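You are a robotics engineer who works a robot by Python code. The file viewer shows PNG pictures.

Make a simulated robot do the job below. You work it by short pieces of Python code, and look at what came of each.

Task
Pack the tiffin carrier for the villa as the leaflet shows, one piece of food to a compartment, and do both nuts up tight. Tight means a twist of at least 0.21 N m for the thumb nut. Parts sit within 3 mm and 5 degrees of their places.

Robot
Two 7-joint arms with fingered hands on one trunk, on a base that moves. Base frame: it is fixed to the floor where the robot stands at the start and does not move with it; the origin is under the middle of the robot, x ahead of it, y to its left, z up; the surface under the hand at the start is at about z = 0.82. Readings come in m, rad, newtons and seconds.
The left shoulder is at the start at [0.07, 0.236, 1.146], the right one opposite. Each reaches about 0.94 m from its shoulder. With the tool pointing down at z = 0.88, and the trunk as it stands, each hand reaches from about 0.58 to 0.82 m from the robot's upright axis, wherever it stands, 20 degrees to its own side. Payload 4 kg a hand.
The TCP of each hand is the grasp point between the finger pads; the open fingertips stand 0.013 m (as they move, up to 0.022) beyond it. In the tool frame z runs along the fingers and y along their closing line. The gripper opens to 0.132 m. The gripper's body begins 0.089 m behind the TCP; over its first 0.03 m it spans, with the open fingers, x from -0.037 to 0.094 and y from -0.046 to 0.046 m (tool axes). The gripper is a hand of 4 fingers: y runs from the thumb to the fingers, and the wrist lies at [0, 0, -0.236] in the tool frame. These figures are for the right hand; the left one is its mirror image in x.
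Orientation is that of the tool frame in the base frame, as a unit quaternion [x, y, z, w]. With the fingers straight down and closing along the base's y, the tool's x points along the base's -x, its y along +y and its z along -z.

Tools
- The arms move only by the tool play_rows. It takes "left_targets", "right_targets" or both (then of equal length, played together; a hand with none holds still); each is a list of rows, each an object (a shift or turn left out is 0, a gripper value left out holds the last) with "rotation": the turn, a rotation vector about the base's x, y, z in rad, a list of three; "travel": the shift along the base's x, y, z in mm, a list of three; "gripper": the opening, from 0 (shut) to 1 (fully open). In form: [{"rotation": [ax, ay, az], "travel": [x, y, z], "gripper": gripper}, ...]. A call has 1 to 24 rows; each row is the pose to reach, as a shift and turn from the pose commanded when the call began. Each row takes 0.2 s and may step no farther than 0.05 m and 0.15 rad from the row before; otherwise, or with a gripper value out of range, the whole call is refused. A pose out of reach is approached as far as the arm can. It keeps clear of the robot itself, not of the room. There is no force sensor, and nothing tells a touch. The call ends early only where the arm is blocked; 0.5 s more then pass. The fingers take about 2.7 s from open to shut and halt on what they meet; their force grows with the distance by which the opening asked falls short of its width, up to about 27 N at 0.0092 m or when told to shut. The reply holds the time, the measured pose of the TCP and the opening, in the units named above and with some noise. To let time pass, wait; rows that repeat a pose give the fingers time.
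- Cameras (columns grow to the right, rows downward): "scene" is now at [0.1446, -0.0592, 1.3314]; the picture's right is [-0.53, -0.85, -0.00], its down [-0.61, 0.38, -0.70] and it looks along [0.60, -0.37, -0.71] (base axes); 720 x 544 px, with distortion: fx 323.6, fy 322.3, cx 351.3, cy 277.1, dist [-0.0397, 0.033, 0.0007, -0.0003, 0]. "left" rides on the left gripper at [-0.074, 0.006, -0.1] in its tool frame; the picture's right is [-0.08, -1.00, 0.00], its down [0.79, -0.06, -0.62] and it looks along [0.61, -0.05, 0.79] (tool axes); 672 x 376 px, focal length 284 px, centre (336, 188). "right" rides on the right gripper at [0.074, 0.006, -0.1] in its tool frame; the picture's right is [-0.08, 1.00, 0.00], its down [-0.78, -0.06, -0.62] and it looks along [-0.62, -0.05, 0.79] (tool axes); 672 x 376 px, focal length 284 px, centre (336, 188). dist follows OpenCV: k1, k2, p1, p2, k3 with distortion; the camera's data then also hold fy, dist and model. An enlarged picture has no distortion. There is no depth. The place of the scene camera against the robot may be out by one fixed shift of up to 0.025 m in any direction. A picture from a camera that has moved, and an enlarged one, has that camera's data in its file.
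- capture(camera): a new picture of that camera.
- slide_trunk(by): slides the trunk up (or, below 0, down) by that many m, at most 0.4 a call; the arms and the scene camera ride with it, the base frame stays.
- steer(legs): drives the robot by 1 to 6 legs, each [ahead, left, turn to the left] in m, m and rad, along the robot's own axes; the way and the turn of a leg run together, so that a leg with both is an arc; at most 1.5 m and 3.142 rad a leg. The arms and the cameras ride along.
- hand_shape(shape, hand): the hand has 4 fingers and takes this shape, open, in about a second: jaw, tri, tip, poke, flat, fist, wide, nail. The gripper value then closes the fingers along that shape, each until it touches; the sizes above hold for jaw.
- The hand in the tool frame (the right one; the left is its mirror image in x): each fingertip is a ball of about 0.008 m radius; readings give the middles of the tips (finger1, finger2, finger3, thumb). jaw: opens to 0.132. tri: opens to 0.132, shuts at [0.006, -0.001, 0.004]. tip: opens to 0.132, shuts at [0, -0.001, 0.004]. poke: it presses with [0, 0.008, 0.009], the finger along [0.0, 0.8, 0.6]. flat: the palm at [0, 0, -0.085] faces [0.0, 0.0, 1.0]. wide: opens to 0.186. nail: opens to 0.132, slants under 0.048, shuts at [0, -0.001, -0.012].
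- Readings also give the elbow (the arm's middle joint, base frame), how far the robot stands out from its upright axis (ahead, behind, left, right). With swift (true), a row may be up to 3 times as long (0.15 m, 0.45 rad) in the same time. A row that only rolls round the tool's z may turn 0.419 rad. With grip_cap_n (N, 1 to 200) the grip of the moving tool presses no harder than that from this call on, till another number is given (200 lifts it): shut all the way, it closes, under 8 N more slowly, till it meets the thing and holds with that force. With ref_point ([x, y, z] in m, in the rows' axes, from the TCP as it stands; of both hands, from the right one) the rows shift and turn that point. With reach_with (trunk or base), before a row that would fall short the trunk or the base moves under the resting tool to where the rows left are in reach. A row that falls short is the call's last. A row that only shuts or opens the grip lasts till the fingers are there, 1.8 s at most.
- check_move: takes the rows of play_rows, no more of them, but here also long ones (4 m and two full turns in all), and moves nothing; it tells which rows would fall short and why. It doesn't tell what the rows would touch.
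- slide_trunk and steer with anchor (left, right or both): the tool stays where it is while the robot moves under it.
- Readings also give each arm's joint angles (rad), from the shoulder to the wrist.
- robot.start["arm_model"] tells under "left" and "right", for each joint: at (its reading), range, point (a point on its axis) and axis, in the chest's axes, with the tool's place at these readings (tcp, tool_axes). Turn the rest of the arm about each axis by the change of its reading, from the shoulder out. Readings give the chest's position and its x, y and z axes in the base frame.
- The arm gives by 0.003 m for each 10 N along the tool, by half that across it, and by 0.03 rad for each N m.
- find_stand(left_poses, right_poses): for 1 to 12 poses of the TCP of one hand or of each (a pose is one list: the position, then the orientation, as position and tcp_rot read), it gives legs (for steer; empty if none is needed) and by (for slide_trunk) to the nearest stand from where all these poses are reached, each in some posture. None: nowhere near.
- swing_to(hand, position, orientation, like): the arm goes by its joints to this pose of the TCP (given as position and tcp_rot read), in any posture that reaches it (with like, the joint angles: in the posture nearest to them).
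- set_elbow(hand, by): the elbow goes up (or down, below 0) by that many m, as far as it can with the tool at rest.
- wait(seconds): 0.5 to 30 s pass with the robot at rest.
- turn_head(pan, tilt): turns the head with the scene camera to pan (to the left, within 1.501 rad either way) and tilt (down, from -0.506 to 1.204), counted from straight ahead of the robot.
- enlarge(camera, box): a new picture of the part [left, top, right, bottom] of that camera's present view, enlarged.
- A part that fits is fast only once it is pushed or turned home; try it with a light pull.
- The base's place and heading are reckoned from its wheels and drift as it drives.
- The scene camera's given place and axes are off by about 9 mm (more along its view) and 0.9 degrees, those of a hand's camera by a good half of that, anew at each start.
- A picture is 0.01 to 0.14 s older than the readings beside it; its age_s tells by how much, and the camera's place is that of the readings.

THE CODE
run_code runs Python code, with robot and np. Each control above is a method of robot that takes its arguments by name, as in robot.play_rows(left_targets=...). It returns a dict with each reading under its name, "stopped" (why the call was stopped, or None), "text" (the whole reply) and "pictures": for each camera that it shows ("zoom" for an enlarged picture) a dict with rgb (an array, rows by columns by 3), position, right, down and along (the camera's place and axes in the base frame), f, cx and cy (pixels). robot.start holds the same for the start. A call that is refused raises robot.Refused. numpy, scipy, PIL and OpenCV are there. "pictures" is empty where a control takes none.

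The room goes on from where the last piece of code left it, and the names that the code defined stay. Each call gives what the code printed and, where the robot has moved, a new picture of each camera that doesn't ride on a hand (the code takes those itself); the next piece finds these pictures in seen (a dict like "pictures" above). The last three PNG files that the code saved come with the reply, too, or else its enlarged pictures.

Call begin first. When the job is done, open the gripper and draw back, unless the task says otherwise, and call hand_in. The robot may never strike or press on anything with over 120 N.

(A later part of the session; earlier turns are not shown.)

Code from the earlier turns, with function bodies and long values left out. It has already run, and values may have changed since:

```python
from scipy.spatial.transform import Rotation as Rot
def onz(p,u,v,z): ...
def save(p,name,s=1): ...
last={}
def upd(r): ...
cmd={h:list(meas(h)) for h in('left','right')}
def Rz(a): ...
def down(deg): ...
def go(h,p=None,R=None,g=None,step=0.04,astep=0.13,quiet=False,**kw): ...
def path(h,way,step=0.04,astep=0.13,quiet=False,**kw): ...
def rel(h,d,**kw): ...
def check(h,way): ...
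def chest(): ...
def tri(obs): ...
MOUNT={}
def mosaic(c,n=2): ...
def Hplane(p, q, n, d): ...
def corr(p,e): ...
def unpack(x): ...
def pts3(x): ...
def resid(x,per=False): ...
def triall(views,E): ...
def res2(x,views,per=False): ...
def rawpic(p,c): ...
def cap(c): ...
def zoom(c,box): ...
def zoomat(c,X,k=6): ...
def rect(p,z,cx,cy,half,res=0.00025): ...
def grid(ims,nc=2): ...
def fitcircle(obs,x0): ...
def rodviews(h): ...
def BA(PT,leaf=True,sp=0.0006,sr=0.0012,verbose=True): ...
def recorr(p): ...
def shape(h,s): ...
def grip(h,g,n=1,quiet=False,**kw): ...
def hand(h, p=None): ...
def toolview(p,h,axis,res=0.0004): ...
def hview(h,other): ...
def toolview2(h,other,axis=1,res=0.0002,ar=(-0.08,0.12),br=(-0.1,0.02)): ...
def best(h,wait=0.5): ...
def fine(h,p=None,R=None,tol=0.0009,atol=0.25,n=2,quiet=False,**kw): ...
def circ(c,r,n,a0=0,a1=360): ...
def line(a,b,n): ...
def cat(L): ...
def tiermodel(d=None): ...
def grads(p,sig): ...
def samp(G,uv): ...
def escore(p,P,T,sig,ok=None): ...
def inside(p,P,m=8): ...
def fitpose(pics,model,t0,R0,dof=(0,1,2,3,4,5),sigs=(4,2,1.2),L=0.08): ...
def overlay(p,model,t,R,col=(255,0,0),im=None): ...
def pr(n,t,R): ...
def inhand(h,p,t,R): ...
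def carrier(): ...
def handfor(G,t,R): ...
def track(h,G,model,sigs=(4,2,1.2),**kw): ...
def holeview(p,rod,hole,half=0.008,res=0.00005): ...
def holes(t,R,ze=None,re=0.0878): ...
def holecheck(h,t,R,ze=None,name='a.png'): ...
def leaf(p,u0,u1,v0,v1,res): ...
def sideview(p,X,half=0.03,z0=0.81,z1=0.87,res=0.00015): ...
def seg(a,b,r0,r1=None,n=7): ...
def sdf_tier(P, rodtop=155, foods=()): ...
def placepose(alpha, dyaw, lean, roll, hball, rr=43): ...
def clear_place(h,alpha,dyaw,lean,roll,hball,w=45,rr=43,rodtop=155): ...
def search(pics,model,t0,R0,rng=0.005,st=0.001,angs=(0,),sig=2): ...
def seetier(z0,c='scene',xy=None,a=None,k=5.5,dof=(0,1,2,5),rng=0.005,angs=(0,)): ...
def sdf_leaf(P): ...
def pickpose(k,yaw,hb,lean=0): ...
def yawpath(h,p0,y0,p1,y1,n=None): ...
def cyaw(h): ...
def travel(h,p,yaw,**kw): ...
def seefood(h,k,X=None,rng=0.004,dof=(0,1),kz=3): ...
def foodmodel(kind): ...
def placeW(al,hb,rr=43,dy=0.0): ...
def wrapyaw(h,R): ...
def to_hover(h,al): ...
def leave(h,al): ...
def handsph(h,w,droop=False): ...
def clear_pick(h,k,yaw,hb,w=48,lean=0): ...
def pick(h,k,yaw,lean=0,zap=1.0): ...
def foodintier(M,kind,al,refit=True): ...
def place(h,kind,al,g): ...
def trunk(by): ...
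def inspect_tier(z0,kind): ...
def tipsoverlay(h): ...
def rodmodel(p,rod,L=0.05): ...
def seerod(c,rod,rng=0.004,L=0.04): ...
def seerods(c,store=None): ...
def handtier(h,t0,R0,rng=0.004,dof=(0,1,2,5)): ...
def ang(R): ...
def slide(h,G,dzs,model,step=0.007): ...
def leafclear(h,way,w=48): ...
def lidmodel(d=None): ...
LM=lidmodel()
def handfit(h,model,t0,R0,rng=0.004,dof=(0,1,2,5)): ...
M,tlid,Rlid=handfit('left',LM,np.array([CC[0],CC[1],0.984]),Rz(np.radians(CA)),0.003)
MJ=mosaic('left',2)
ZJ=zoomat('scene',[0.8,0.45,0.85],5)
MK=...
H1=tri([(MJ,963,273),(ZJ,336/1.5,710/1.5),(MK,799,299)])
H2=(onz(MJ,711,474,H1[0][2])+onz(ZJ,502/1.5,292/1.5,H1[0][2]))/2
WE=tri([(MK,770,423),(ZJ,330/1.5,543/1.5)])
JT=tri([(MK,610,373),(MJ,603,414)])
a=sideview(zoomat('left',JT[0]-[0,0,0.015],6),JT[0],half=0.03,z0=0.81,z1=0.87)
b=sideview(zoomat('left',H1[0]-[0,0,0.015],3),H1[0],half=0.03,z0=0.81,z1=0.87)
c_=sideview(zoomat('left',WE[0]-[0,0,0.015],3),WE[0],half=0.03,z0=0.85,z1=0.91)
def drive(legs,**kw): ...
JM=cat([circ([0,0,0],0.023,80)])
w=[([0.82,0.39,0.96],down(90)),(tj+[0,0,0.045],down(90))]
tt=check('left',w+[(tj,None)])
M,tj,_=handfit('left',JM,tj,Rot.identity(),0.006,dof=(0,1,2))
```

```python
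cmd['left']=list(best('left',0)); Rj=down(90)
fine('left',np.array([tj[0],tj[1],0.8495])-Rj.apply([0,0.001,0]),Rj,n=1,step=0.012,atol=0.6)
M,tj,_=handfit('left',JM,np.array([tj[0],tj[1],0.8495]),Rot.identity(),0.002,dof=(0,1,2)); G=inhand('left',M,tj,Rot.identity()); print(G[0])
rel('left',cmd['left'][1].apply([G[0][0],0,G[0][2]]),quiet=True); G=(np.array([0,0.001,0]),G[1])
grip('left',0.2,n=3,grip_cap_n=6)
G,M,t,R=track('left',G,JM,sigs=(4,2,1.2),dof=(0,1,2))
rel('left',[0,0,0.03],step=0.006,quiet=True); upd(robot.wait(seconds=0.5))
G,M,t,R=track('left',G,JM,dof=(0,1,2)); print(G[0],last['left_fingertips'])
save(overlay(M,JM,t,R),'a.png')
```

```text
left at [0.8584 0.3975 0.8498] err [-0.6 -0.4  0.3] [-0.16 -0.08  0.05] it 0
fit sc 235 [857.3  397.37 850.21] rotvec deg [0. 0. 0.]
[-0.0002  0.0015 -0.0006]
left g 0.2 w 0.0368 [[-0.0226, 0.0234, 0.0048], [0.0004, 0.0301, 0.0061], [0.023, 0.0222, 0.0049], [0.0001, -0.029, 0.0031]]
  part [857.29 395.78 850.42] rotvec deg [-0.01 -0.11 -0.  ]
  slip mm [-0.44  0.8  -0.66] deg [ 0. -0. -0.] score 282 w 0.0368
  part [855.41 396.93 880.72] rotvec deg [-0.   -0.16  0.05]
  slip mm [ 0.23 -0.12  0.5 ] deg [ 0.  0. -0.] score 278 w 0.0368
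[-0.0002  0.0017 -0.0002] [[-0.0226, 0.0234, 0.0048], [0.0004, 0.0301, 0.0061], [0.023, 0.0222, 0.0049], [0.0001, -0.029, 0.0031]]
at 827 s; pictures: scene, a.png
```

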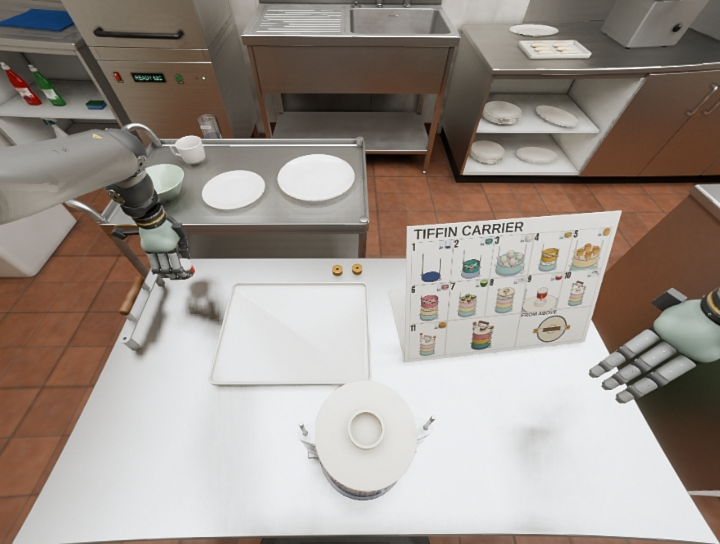

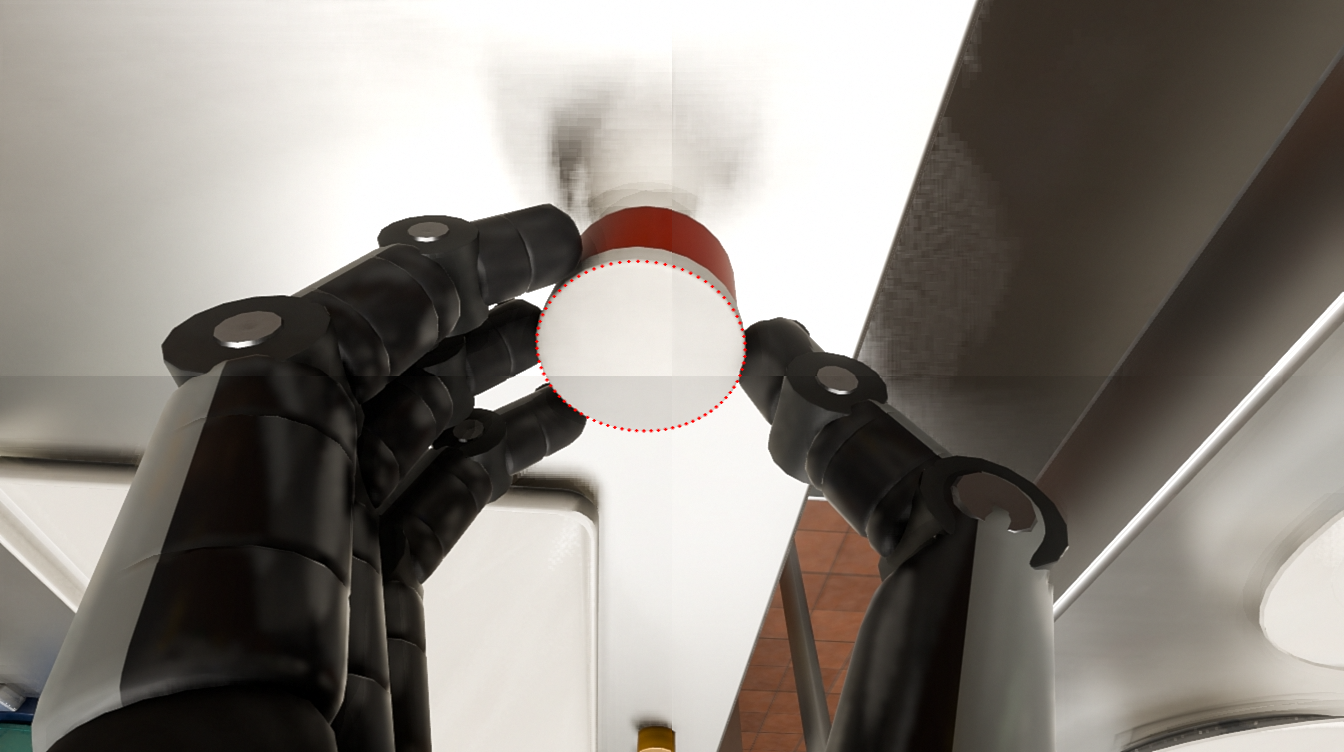

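```python
path('left',[([0.82,0.37,0.95],None),([0.72,0.28,1.02],down(120))],step=0.03,quiet=True)
trunk(0.08); drive([[-0.075,0,0]])
w=[([0.6,0.18,1.10],down(137)),([0.462,-0.034,1.10],down(137)),([0.462,-0.034,1.05],down(137))]
tt=check('left',w); assert 'every row' in tt,tt
path('left',w[:2],step=0.03); upd(robot.wait(seconds=0.5))
M,tlid,Rlid=handfit('left',LM,np.array([0.462,-0.034,0.985]),Rlid,0.006)
G,M,t,R=track('left',G,JM,dof=(0,1,2))
cmd['left']=list(best('left',0))
fine('left',*handfor(G,[tlid[0],tlid[1],0.985+0.014+0.032+0.006],Rz(np.radians(47))),n=1,step=0.015,atol=0.6)
JM2=cat([circ([0,0,0],0.023,80),circ([0,0,-0.006],0.023,20,45,135),circ([0,0,-0.030],0.022,30,35,145)])
def jarcheck():
    global G,tlid,Rlid
    G,M,t,R=track('left',G,JM,dof=(0,1,2))
    tl_,Rl_,sc=fitpose([M],LM,*search([M],LM,tlid,Rlid,0.002,sig=3),dof=(0,1,2,5),sigs=(2,1.2)); pr('lid %.0f'%sc,tl_,Rl_)
    print('jar top - lid',np.round((t-tl_)*1000,1)); im=overlay(M,JM2,t,R,(0,255,0),overlay(M,LM,tl_,Rl_)); save(im[:600,300:1100],'a.png',1.4); return t-tl_
e=jarcheck()
```

```text
trunk None [0.1958 0.0003 1.3264] []
   left [-1.5  0.5  0.7]
   right [-0.  -0.3 -0.1]
drive None [0.1066, -0.2854, -0.27] []
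  chest [0.1189 0.0018 1.3268] left [0.6426 0.2795 1.021 ] right [ 0.4959 -0.5013  0.9814]
left pos [ 0.4628 -0.0348  1.1037] err mm [ 0.8 -0.8  3.7] rot err deg [-0.05 -0.22 -0.1 ] yaw 136.9 w 0.0367 t 836.3
fit sc 460 [461.3  -34.36 984.8 ] rotvec deg [ 0.    0.   92.12]
  part [ 460.74  -36.75 1100.59] rotvec deg [-0.05  0.02 46.7 ]
  slip mm [0.58 0.01 0.46] deg [ 0.  0. -0.] score 265 w 0.0367
left at [ 0.462  -0.0337  1.038 ] err [-0.2 -0.8  0.7] [ 0.16  0.08 -0.2 ] it 1
  part [ 461.02  -35.41 1037.96] rotvec deg [ 0.19  0.02 46.78]
  slip mm [-0.05 -0.04 -0.14] deg [ 0.  0. -0.] score 235 w 0.0367
lid 453 [460.94 -33.87 985.04] rotvec deg [ 0.    0.   92.07]
jar top - lid [ 0.1 -1.5 52.9]
at 840 s; pictures: scene, a.png
```

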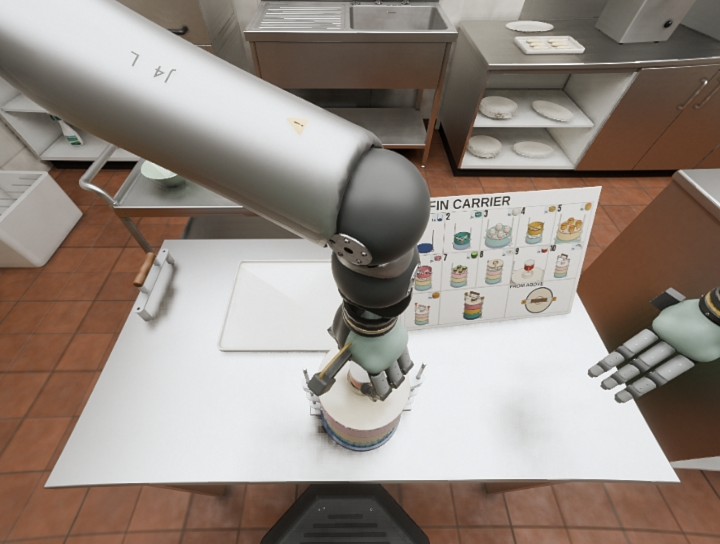

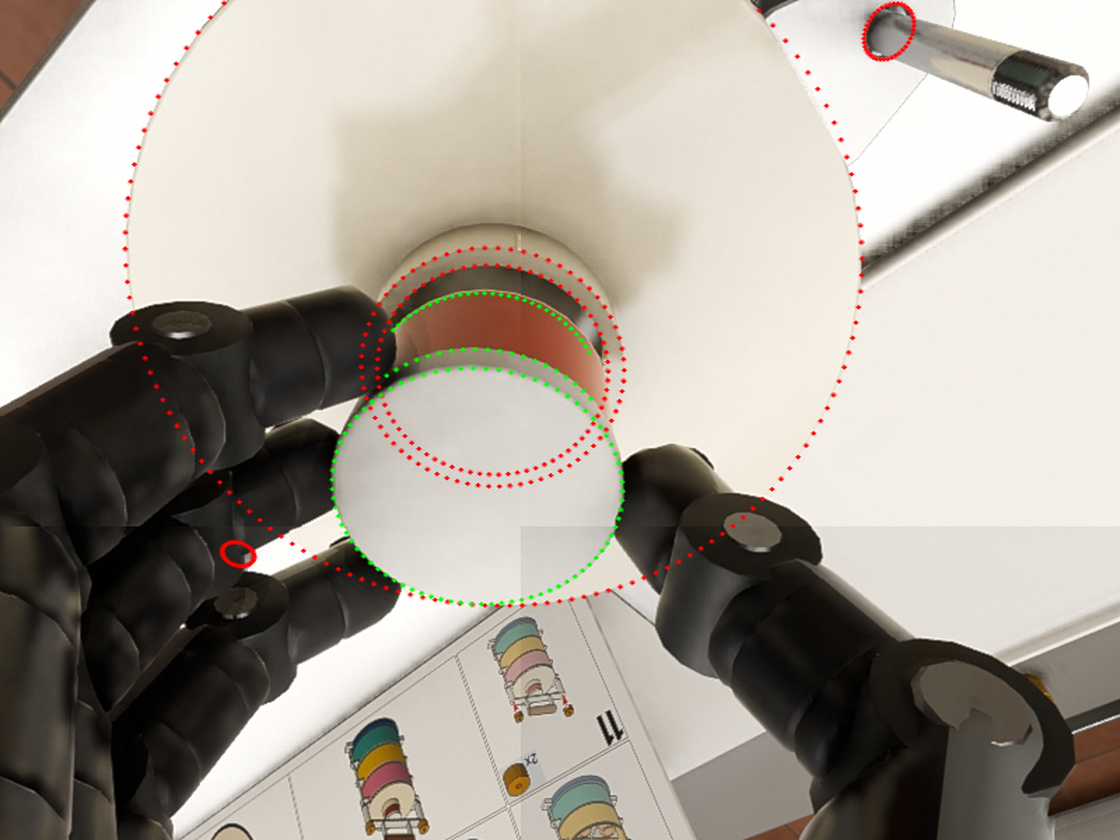

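```python
rel('left',[-e[0],-e[1],-0.0055],step=0.002,quiet=True); upd(robot.wait(seconds=0.5)); e=jarcheck()
```

```text
part [ 461.57  -34.62 1031.43] rotvec deg [ 0.19  0.16 46.86]
  slip mm [0.   0.01 0.06] deg [ 0. -0. -0.] score 229 w 0.0367
lid 487 [461.14 -34.49 984.28] rotvec deg [ 0.    0.   92.16]
jar top - lid [ 0.4 -0.1 47.1]
at 841 s; pictures: scene, a.png
```

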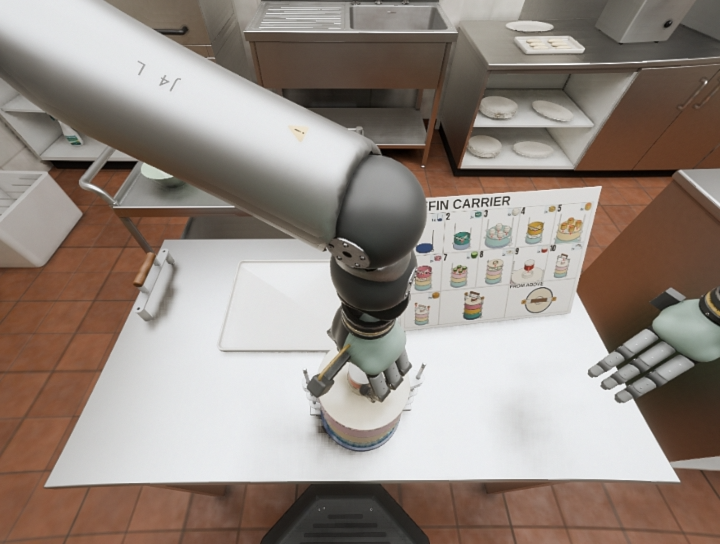

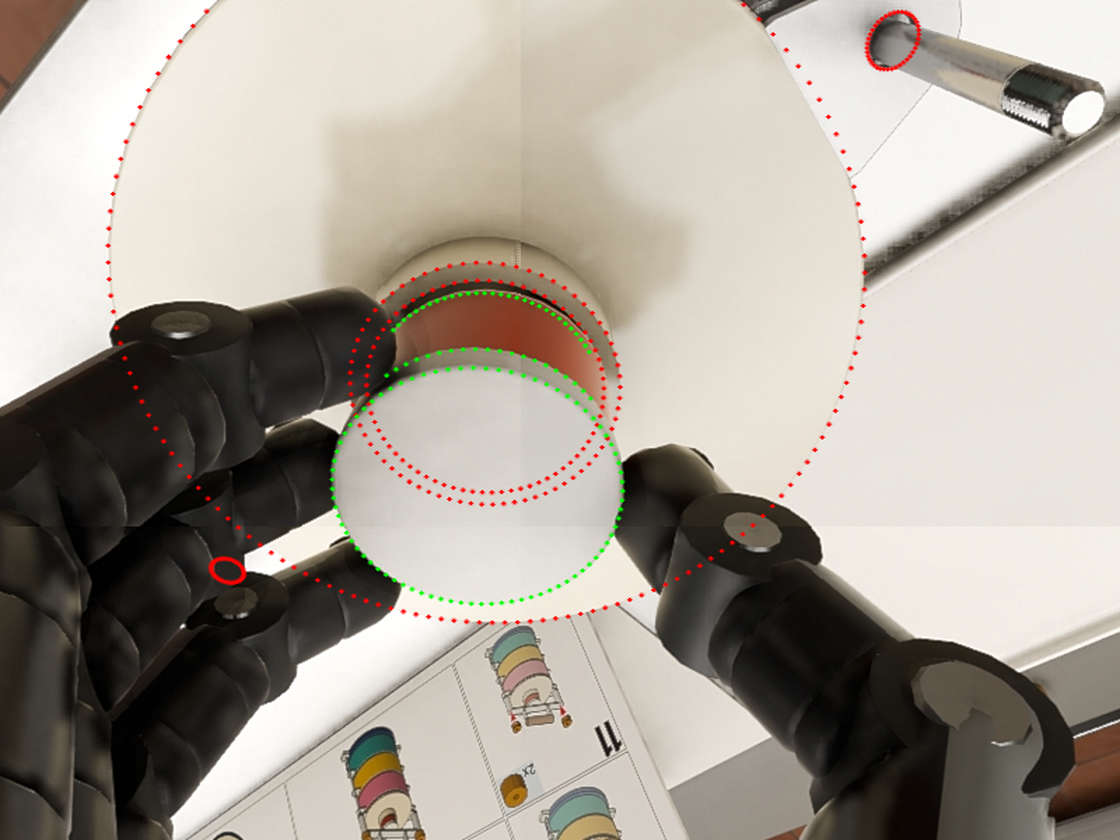

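```python
rel('left',[-0.0002,0,-0.005],step=0.0015,quiet=True); upd(robot.wait(seconds=0.5)); e=jarcheck()
if e[2]<0.0435:
    rel('left',[0,0,-0.007],step=0.002,quiet=True); upd(robot.wait(seconds=0.5)); e=jarcheck()
    rel('left',[0,0,-(e[2]-0.0313)],step=0.0015,quiet=True); upd(robot.wait(seconds=0.5)); e=jarcheck()
```

```text
part [ 461.55  -34.21 1028.32] rotvec deg [ 0.13  0.12 46.82]
  slip mm [0.09 0.   0.1 ] deg [0. 0. 0.] score 228 w 0.0367
lid 422 [461.35 -34.78 985.52] rotvec deg [ 0.    0.   92.07]
jar top - lid [ 0.2  0.6 42.8]
  part [ 461.75  -36.48 1023.2 ] rotvec deg [ 0.13  0.14 46.87]
  slip mm [ 0.82  0.31 -2.19] deg [ 0.  0. -0.] score 198 w 0.0344
lid 428 [460.25 -34.73 984.43] rotvec deg [ 0.    0.   92.24]
jar top - lid [ 1.5 -1.7 38.8]
  part [ 466.09  -40.67 1012.48] rotvec deg [ 0.05  0.03 46.84]
  slip mm [3.75 1.12 3.77] deg [ 0. -0. -0.] score 76 w 0.0342
lid 410 [462.08 -33.75 983.99] rotvec deg [ 0.    0.   92.28]
jar top - lid [ 4.  -6.9 28.5]
at 846 s; pictures: scene, a.png
```

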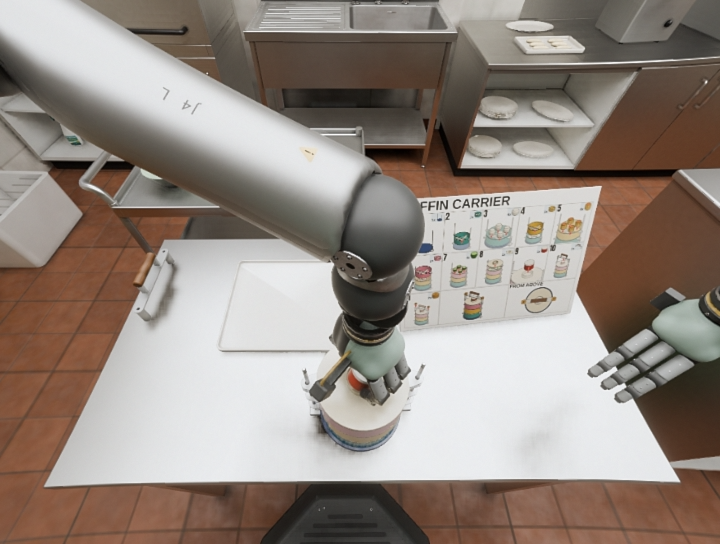

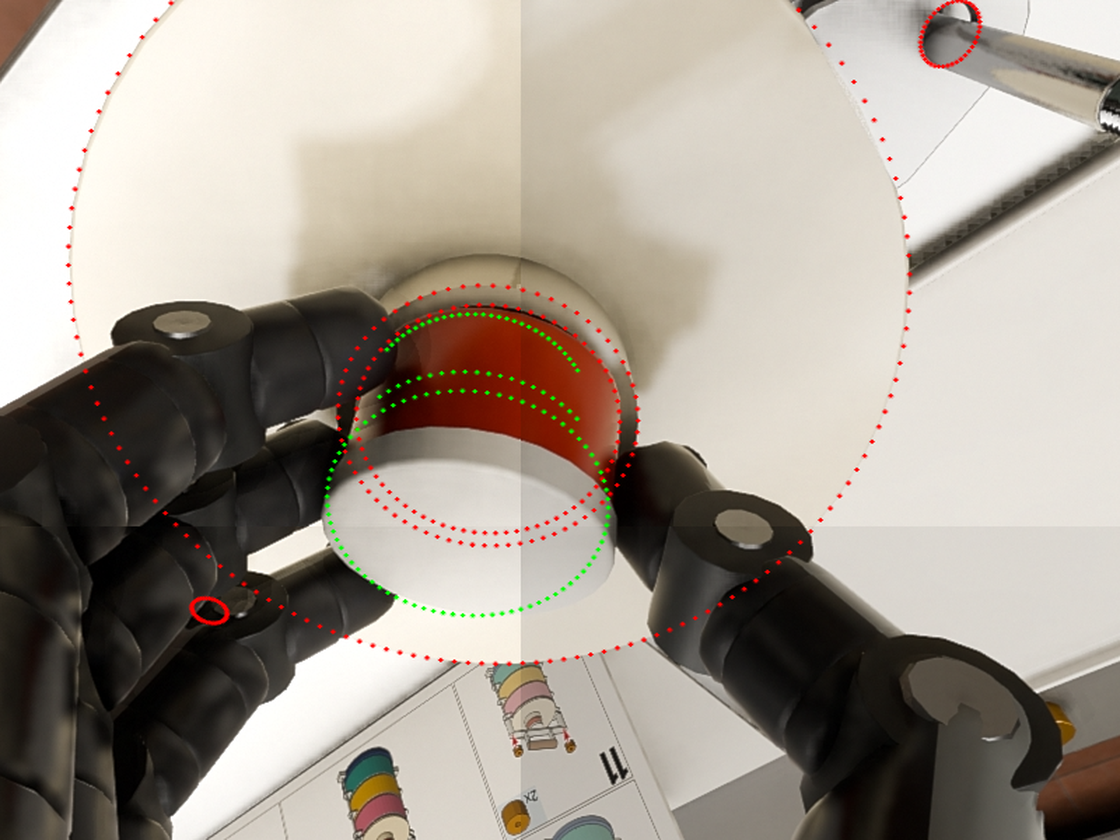

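```python
M=mosaic('left',2); th,Rh=hand('left',M); Zs=zoomat('scene',[0.461,-0.034,1.0],6)
JM3=cat([circ([0,0,0],0.023,80),circ([0,0,-0.006],0.023,30,-70,70)])
res=[]
for tx in(-15,0,15):
    for ty_ in(10,20,30):
        R0=Rh*Rot.from_rotvec(np.radians([tx,-ty_,0]))*Rh.inv()*Rz(np.radians(137))
        t0=th+Rh.apply([0.005,0.002,-0.005]); t,R,sc=fitpose([M],JM3,t0,R0,dof=(0,1,2,3,4),sigs=(8,4,2,1.2),L=0.025); res.append((sc,t,R))
res.sort(key=lambda a:-a[0])
for sc,t,R in res[:4]: print('%.0f'%sc,np.round((t-tlid)*1000,1),R.apply([0,0,1]),Rh.inv().apply(R.apply([0,0,-1])))
sc,t,R=res[0]
save(overlay(M,JM3,t,R,(0,255,0))[100:600,400:1000],'a.png',1.6); save(Zs,'b.png',1.4); print(last['left_fingertips'],last['left_grip_width'])
```

```text
321 [ 5.8 -6.7 35.3] [ 0.1978 -0.2947  0.9349] [-0.3478 -0.0787  0.9342]
321 [ 5.7 -6.6 35.5] [ 0.1997 -0.2956  0.9342] [-0.3498 -0.078   0.9336]
318 [ 5.6 -6.6 35.6] [ 0.1985 -0.2973  0.9339] [-0.3502 -0.0801  0.9333]
317 [ 5.7 -6.6 35.5] [ 0.1979 -0.2977  0.9339] [-0.35   -0.0809  0.9333]
[[-0.023, 0.022, 0.006], [0.0003, 0.0287, 0.0062], [0.0237, 0.0227, 0.0047], [0.0002, -0.0266, 0.0039]] 0.0342
at 846 s; pictures: a.png, b.png
```

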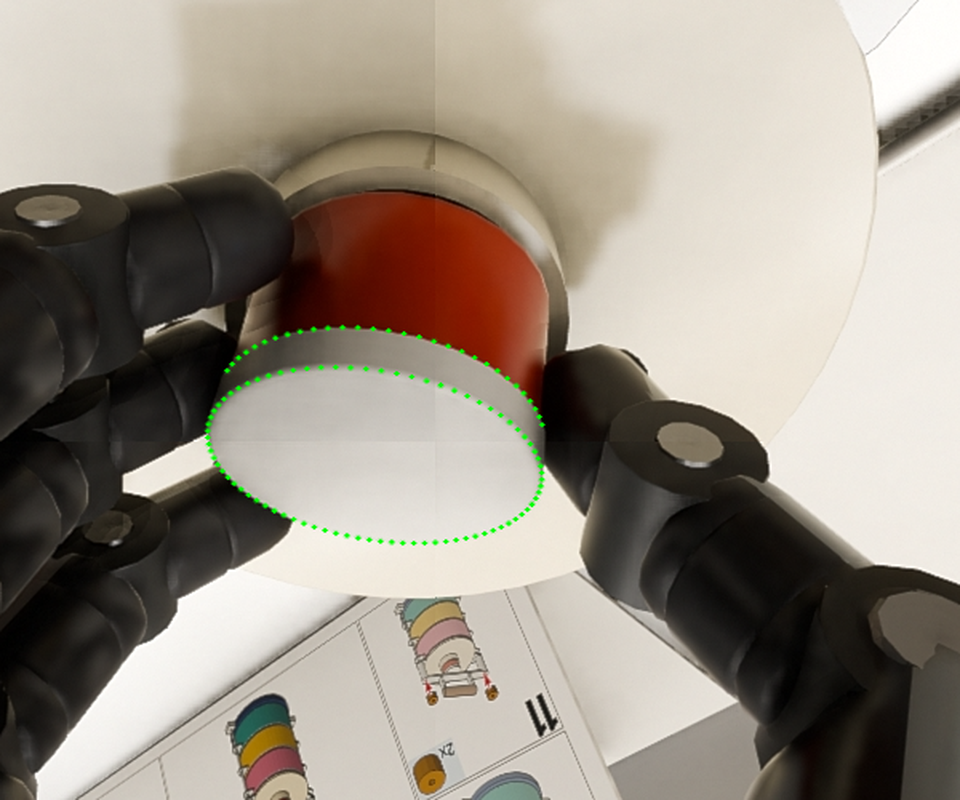

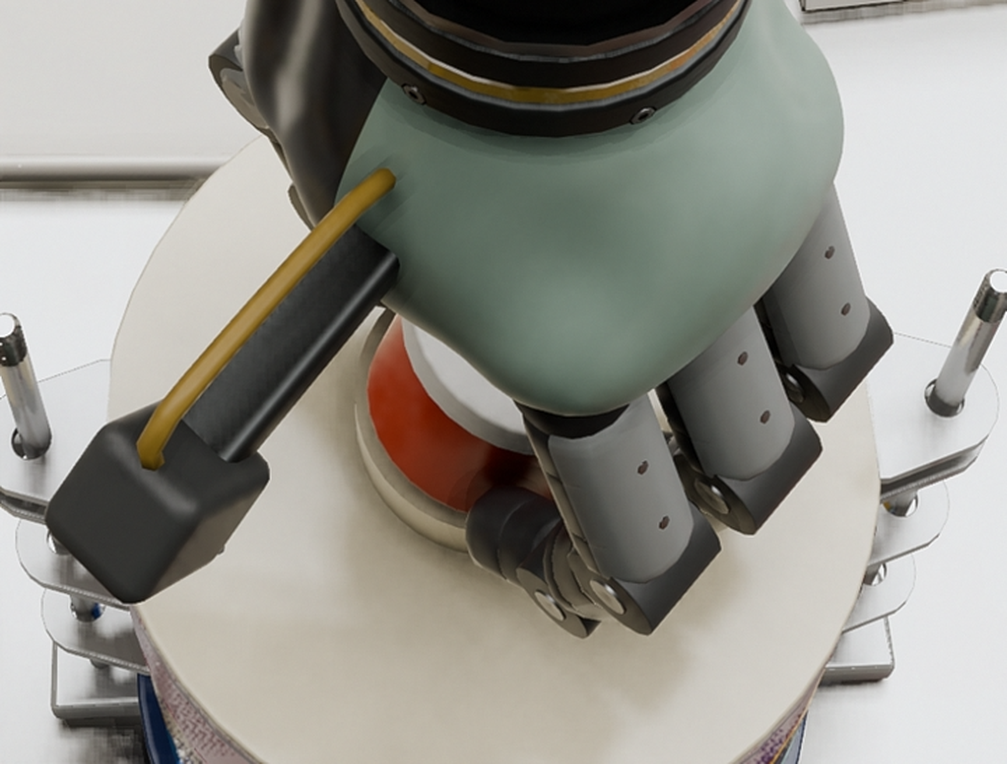

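```python
GJ=inhand('left',M,t,R)
rel('left',[0,0,0.025],step=0.003,quiet=True); upd(robot.wait(seconds=0.5))
def trackjar(G):
    M=mosaic('left',2); th,Rh=hand('left',M); t,R,sc=fitpose([M],JM3,th+Rh.apply(G[0]),Rh*G[1],dof=(0,1,2,3,4),sigs=(5,3,2,1.2),L=0.025)
    G=inhand('left',M,t,R); print('jar sc %.0f'%sc,np.round(t*1000,1),'axis',R.apply([0,0,1]),'in tool',np.round(G[0]*1000,1),last['left_grip_width']); return G,M,t,R
GJ,M,t,R=trackjar(GJ)
save(overlay(M,JM3,t,R,(0,255,0))[100:600,400:1000],'a.png',1.3)
```

```text
jar sc 380 [ 465.3  -37.7 1043.6] axis [ 0.1539 -0.2393  0.9587] in tool [ 4.7  2.  -5.1] 0.0338
at 849 s; pictures: scene, a.png
```

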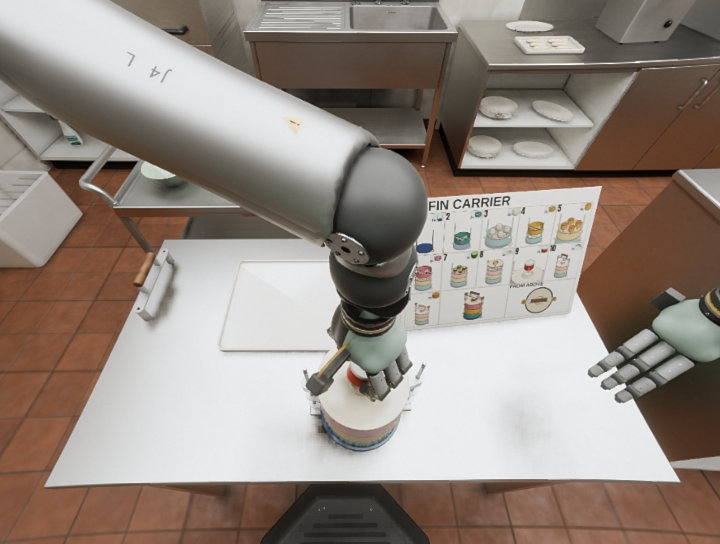

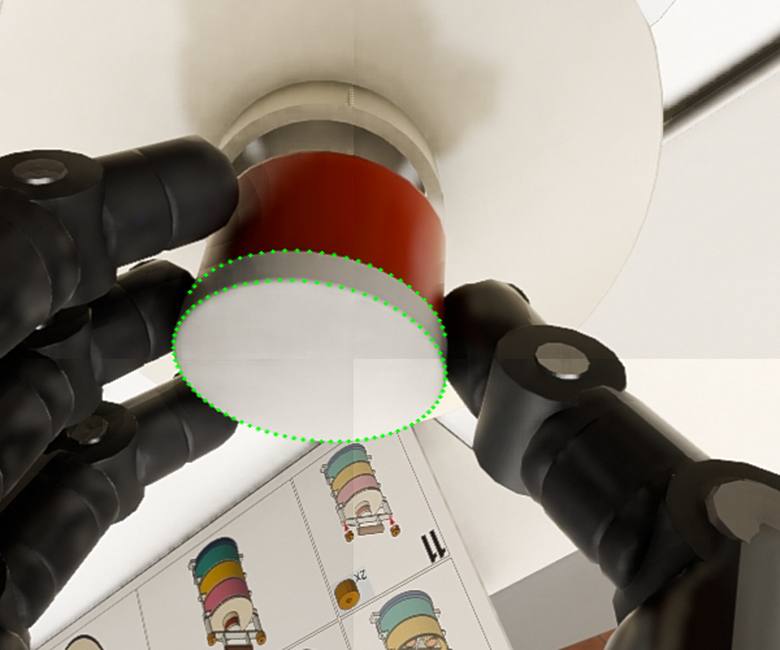

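```python
w=[([0.462,-0.034,1.10],None),([0.56,0.15,1.10],None),([0.56,0.3,0.98],None),([0.52,0.3,0.89],None)]
tt=check('left',w); assert 'every row' in tt,tt
path('left',w,step=0.025,quiet=True); upd(robot.wait(seconds=0.5))
GJ,M,t,R=trackjar(GJ)
def upright(R):
    n=R.apply([0,0,1]); ax=np.cross(n,[0,0,1]); return Rot.from_rotvec(ax/np.linalg.norm(ax)*np.arccos(n[2]))*R
cmd['left']=list(best('left',0))
go('left',*handfor(GJ,[0.52,0.3,0.865],upright(R)),step=0.01,astep=0.05); upd(robot.wait(seconds=0.5))
GJ,M,t,R=trackjar(GJ)
cmd['left']=list(best('left',0))
go('left',*handfor(GJ,[0.52,0.3,0.8515],upright(R)),step=0.003,astep=0.05); upd(robot.wait(seconds=0.5))
GJ,M,t,R=trackjar(GJ)
save(overlay(M,JM3,t,R,(0,255,0))[100:600,400:1000],'a.png',1.3); save(zoomat('scene',[0.52,0.3,0.85],6),'b.png')
```

```text
jar sc 365 [522.2 292.  896.4] axis [ 0.15   -0.2351  0.9603] in tool [ 5.   1.9 -4.9] 0.0338
left pos [0.5173 0.3046 0.8594] err mm [-1.2  1.2  0.6] rot err deg [ 0.19 -0.05 -0.19] yaw 136.3 w 0.0338 t 856.8
jar sc 399 [521.8 301.8 864.2] axis [ 0.0082 -0.0074  0.9999] in tool [ 5.   1.9 -5. ] 0.0338
left pos [0.5176 0.3032 0.8451] err mm [-1.  -0.2 -0.1] rot err deg [-0.15 -0.01 -0.09] yaw 136.4 w 0.0338 t 858.8
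jar sc 405 [520.  301.  850.5] axis [0.0007 0.0046 1.    ] in tool [ 4.9  1.8 -5.2] 0.0338
at 859 s; pictures: scene, a.png, b.png
```

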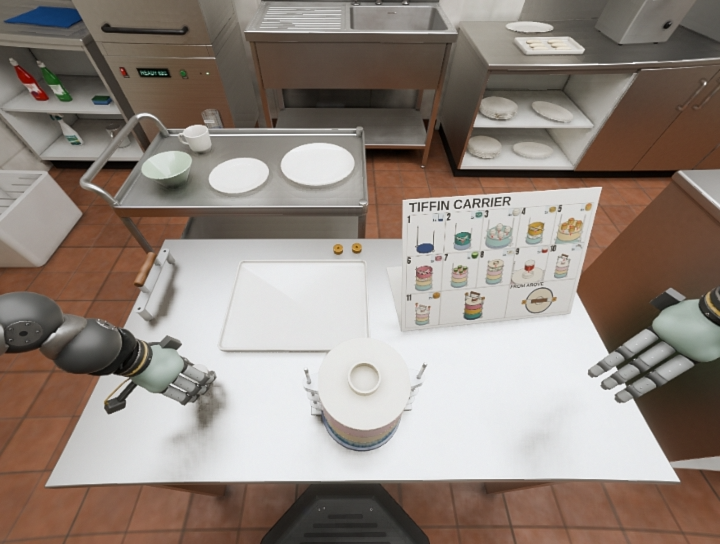

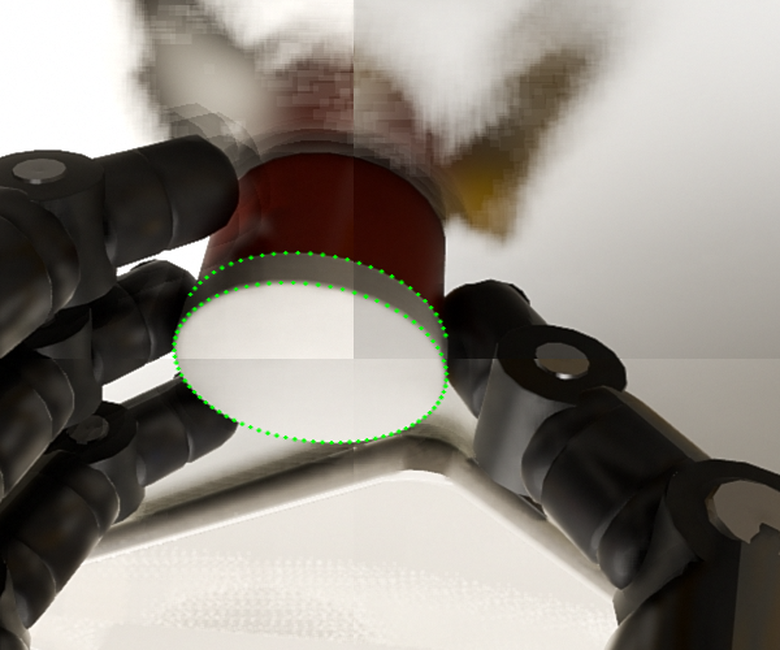

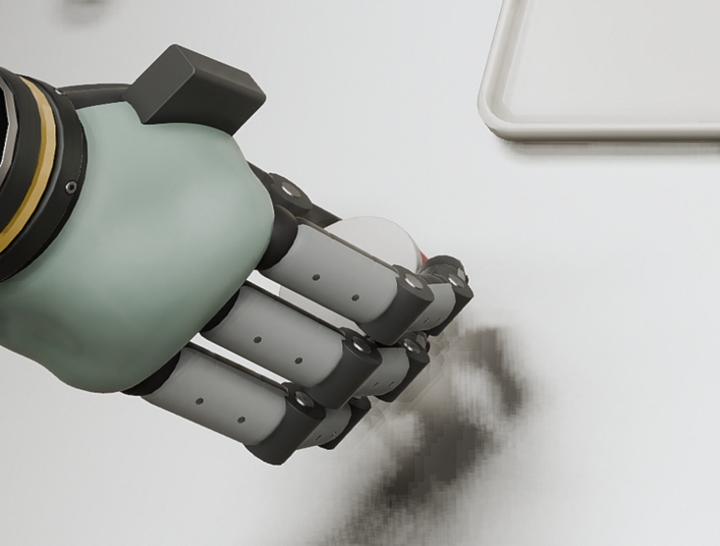

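```python
grip('left',66/132,n=2)
rel('left',[0,0,0.045],step=0.008,quiet=True)
r=upd(robot.slide_trunk(by=0.07)); upd(robot.wait(seconds=0.5))
for h in('left','right'): cmd[h]=list(best(h,0))
print(chest()[0])
go('left',[0.52,0.301,0.89],down(137),step=0.02); upd(robot.wait(seconds=0.5))
M,tj,_=handfit('left',JM,np.array([0.52,0.301,0.85]),Rot.identity(),0.004,dof=(0,1,2))
cmd['left']=list(best('left',0)); Rj=down(137)
fine('left',np.array([tj[0],tj[1],0.8495])-Rj.apply([0,0.001,0]),Rj,n=1,step=0.012,atol=0.6)
M,tj,_=handfit('left',JM,np.array([tj[0],tj[1],0.8495]),Rot.identity(),0.002,dof=(0,1,2)); G=inhand('left',M,tj,Rot.identity()); print(G[0])
rel('left',cmd['left'][1].apply([G[0][0]-0.0005,0,G[0][2]]),quiet=True); G=(np.array([0,0.001,0]),G[1])
grip('left',0.2,n=3,grip_cap_n=9)
G,M,t,R=track('left',G,JM,sigs=(4,2,1.2),dof=(0,1,2))
rel('left',[0,0,0.03],step=0.006,quiet=True); upd(robot.wait(seconds=0.5))
G,M,t,R=track('left',G,JM,dof=(0,1,2)); print(G[0],last['left_fingertips'])
GJ,M,t,R=trackjar((G[0],G[1]*Rz(np.radians(137))))
Ro=Rot.from_rotvec([np.radians(55),0,0])*down(90); print(Ro.apply(MOUNT['right'][0]),Ro.apply(MOUNT['right'][1][:,2]))
print(check('right',[([0.48,-0.42,1.03],down(70)),([0.462,-0.26,1.02],Ro)]))
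save(overlay(M,JM3,t,R,(0,255,0))[100:600,400:1000],'a.png',1.3)
```

```text
left g 0.5 w 0.0653 [[-0.0237, 0.04, 0.0054], [0.0005, 0.0408, 0.0047], [0.023, 0.0408, 0.0047], [0.0003, -0.042, 0.0042]]
[0.1192 0.0011 1.394 ]
left pos [0.5187 0.3004 0.8918] err mm [-1.3 -0.6  1.8] rot err deg [-0.14 -0.08 -0.1 ] yaw 136.9 w 0.0653 t 865.8
fit sc 232 [519.26 300.06 851.08] rotvec deg [0. 0. 0.]
left at [0.5213 0.2993 0.8495] err [ 1.3 -1.5  0. ] [ 0.09  0.16 -0.13] it 1
fit sc 242 [520.71 298.53 850.47] rotvec deg [0. 0. 0.]
[-0.0008  0.0009 -0.0014]
left g 0.2 w 0.0372 [[-0.0223, 0.022, 0.0035], [-0.0001, 0.0311, 0.0045], [0.0231, 0.0213, 0.0044], [0.0002, -0.0277, 0.0037]]
  part [518.67 298.26 849.5 ] rotvec deg [ 0.01  0.1  -0.07]
  slip mm [1.08 1.9  0.45] deg [0. 0. 0.] score 269 w 0.0372
  part [518.45 298.39 878.26] rotvec deg [ 0.03 -0.01  0.07]
  slip mm [ 0.27 -0.27  0.74] deg [ 0.  0. -0.] score 300 w 0.0367
[0.0014 0.0026 0.0012] [[-0.0223, 0.022, 0.0035], [0.0009, 0.0292, 0.0063], [0.0231, 0.0213, 0.0044], [0.0002, -0.0277, 0.0037]]
jar sc 401 [518.2 298.4 878.4] axis [-0.0152 -0.0174  0.9997] in tool [1.2 2.7 1. ] 0.0367
[-0.006  -0.1244 -0.0033] [0.0471 0.9976 0.0516]
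every row is in reach
right fingertips at the last pose, as now bent (base frame): [[0.273, -0.622, 1.005], [0.275, -0.609, 1.024], [0.279, -0.596, 1.043], [0.459, -0.662, 1.025]]
at 873 s; pictures: scene, a.png
```

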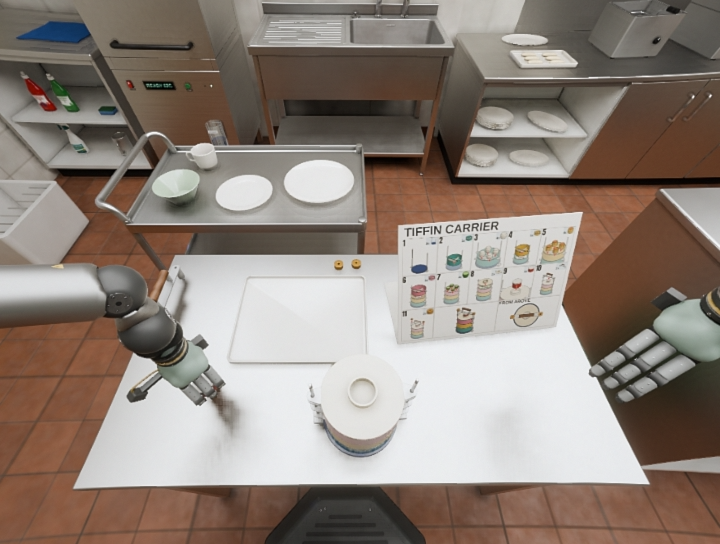

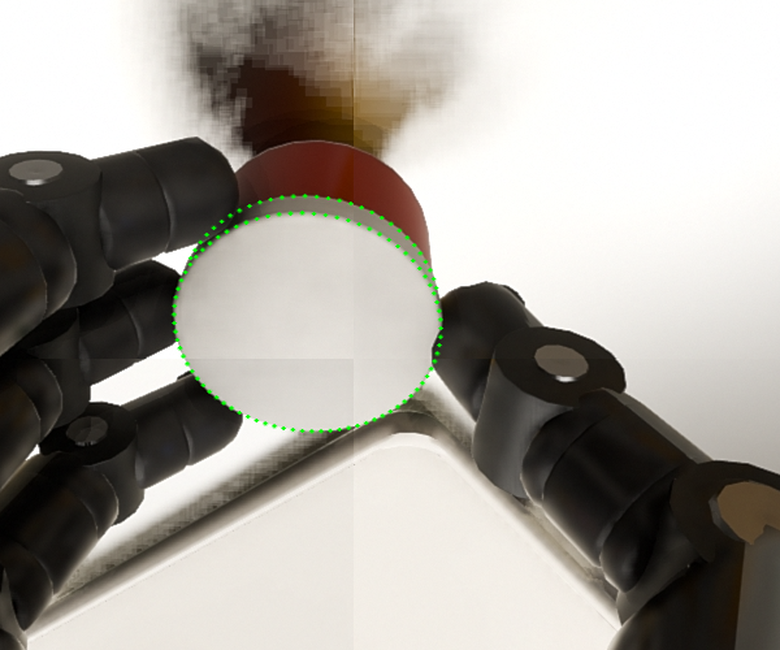

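```python
shape('right','jaw')
path('right',[([0.48,-0.42,1.03],down(70)),([0.462,-0.26,1.015],Ro)])
Rt=Rz(np.radians(28))*upright(R)
p,Rh=handfor(GJ,[0.461,-0.034,1.10],Rt)
w=[([0.56,0.28,1.0],None),([0.57,0.16,1.10],Rh),(p,Rh)]
tt=check('left',w); assert 'every row' in tt,tt
path('left',w,step=0.03,quiet=True); upd(robot.wait(seconds=0.5)); cmd['left']=list(best('left',0))
go('left',*handfor(GJ,[0.461,-0.034,1.036],Rt),step=0.012); upd(robot.wait(seconds=0.5))
def jarviews():
    global GJ
    GJ,M,t,R=trackjar(GJ)
    tl_,Rl_,sc=fitpose([M],LM,*search([M],LM,tlid,Rlid,0.002,sig=3),dof=(0,1,2,5),sigs=(2,1.2))
    print('lid sc %.0f'%sc,'jar bottom - lid',np.round((t+R.apply([0,0,-0.030])-tl_)*1000,1))
    Zr=zoomat('right',[0.461,-0.034,1.005],6); a=sideview(Zr,np.array([0.461,-0.034,1.0]),half=0.032,z0=0.98,z1=1.03,res=0.00006)
    Zl=zoomat('left',[0.461,-0.034,1.005],4)
    save(a,'a.png'); save(Zl,'b.png',1.5); return Zr,Zl,t,R,tl_
Zr,Zl,t,R,tl_=jarviews()
```

```text
right jaw 0.1315 [[0.0232, 0.0756, 0.0046], [-0.0005, 0.0753, 0.0048], [-0.0237, 0.0751, 0.005], [-0.0001, -0.0766, 0.0029]]
right pos [ 0.4598 -0.2598  1.014 ] err mm [-2.2  0.2 -1. ] rot err deg [-0.17  0.12 -0.13] yaw 89.9 w 0.1316 t 877.4
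left pos [ 0.459  -0.0315  1.0391] err mm [-1.6 -0.5  2.1] rot err deg [-0.14  0.09 -0.23] yaw 164.7 w 0.0363 t 883.8
jar sc 300 [ 460.2  -34.6 1037.6] axis [0.0062 0.0083 0.9999] in tool [1.5 2.4 1.1] 0.0363
lid sc 426 jar bottom - lid [-1.1 -1.4 22.3]
at 884 s; pictures: scene, a.png, b.png
```

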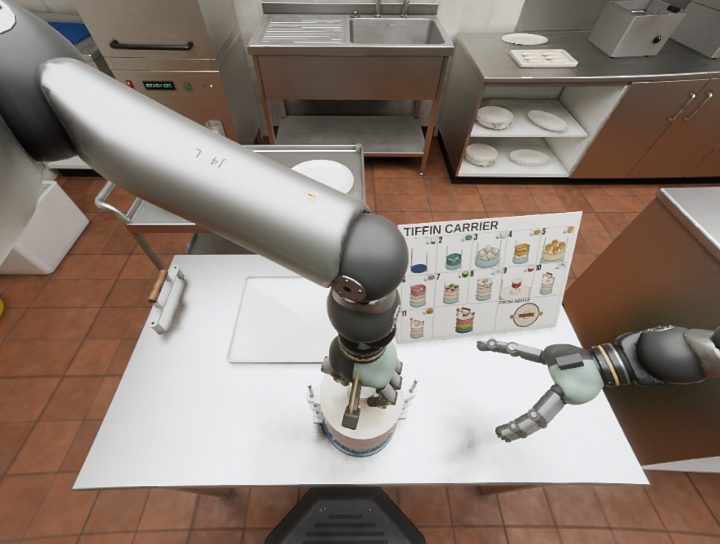

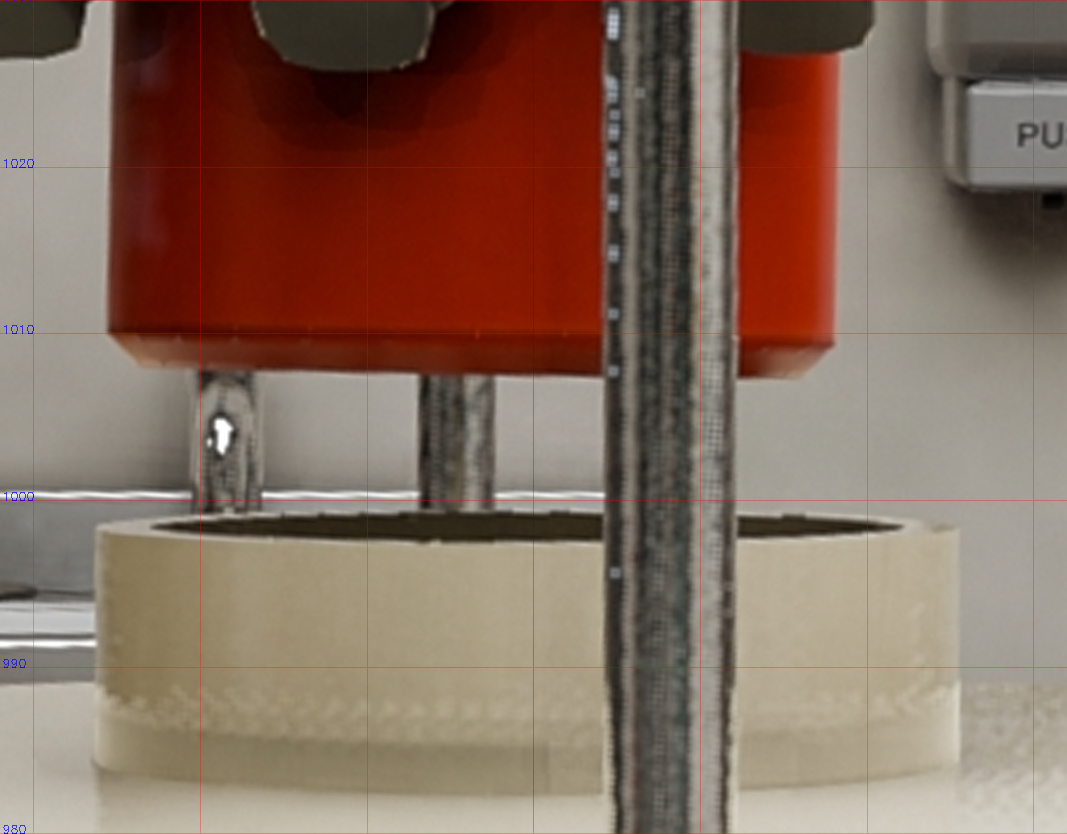

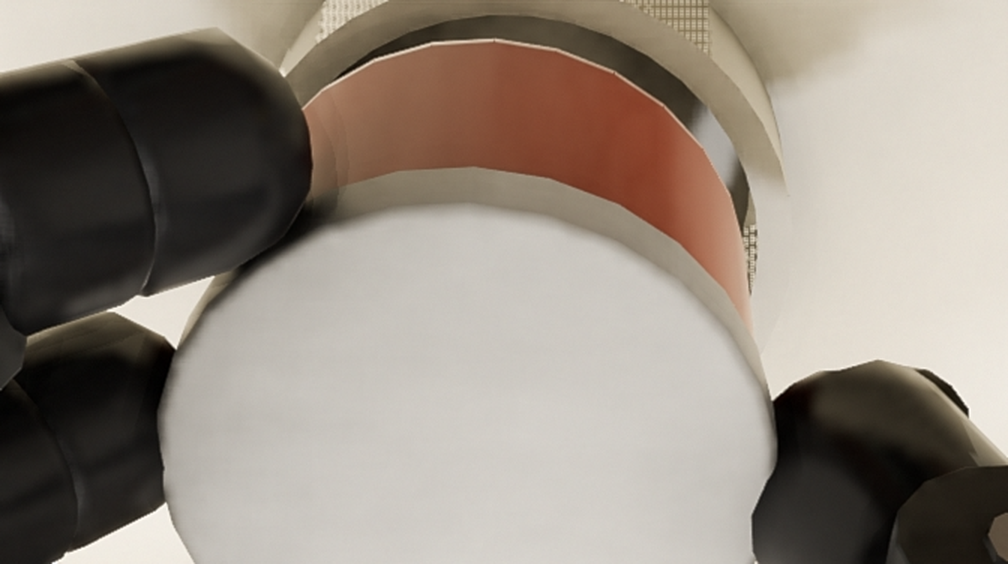

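```python
def adjust(h,pivot_tool,d,rv=(0,0,0),**kw):
    p,R=cmd[h]; P=p+R.apply(pivot_tool); Q=Rot.from_rotvec(np.radians(rv)); R2=Q*R
    go(h,P+np.array(d)-R2.apply(pivot_tool),R2,quiet=True,**kw); upd(robot.wait(seconds=0.5))
adjust('left',[0,0.002,0.031],[0.0034,0.0008,-0.007],(0,-1.0,0),step=0.002)
Zr,Zl,t,R,tl_=jarviews()
```

```text
jar sc 297 [ 463.9  -32.3 1028.3] axis [-0.0109  0.0051  0.9999] in tool [1.5 2.4 1.1] 0.0363
lid sc 445 jar bottom - lid [ 2.5  0.4 14.1]
at 886 s; pictures: scene, a.png, b.png
```

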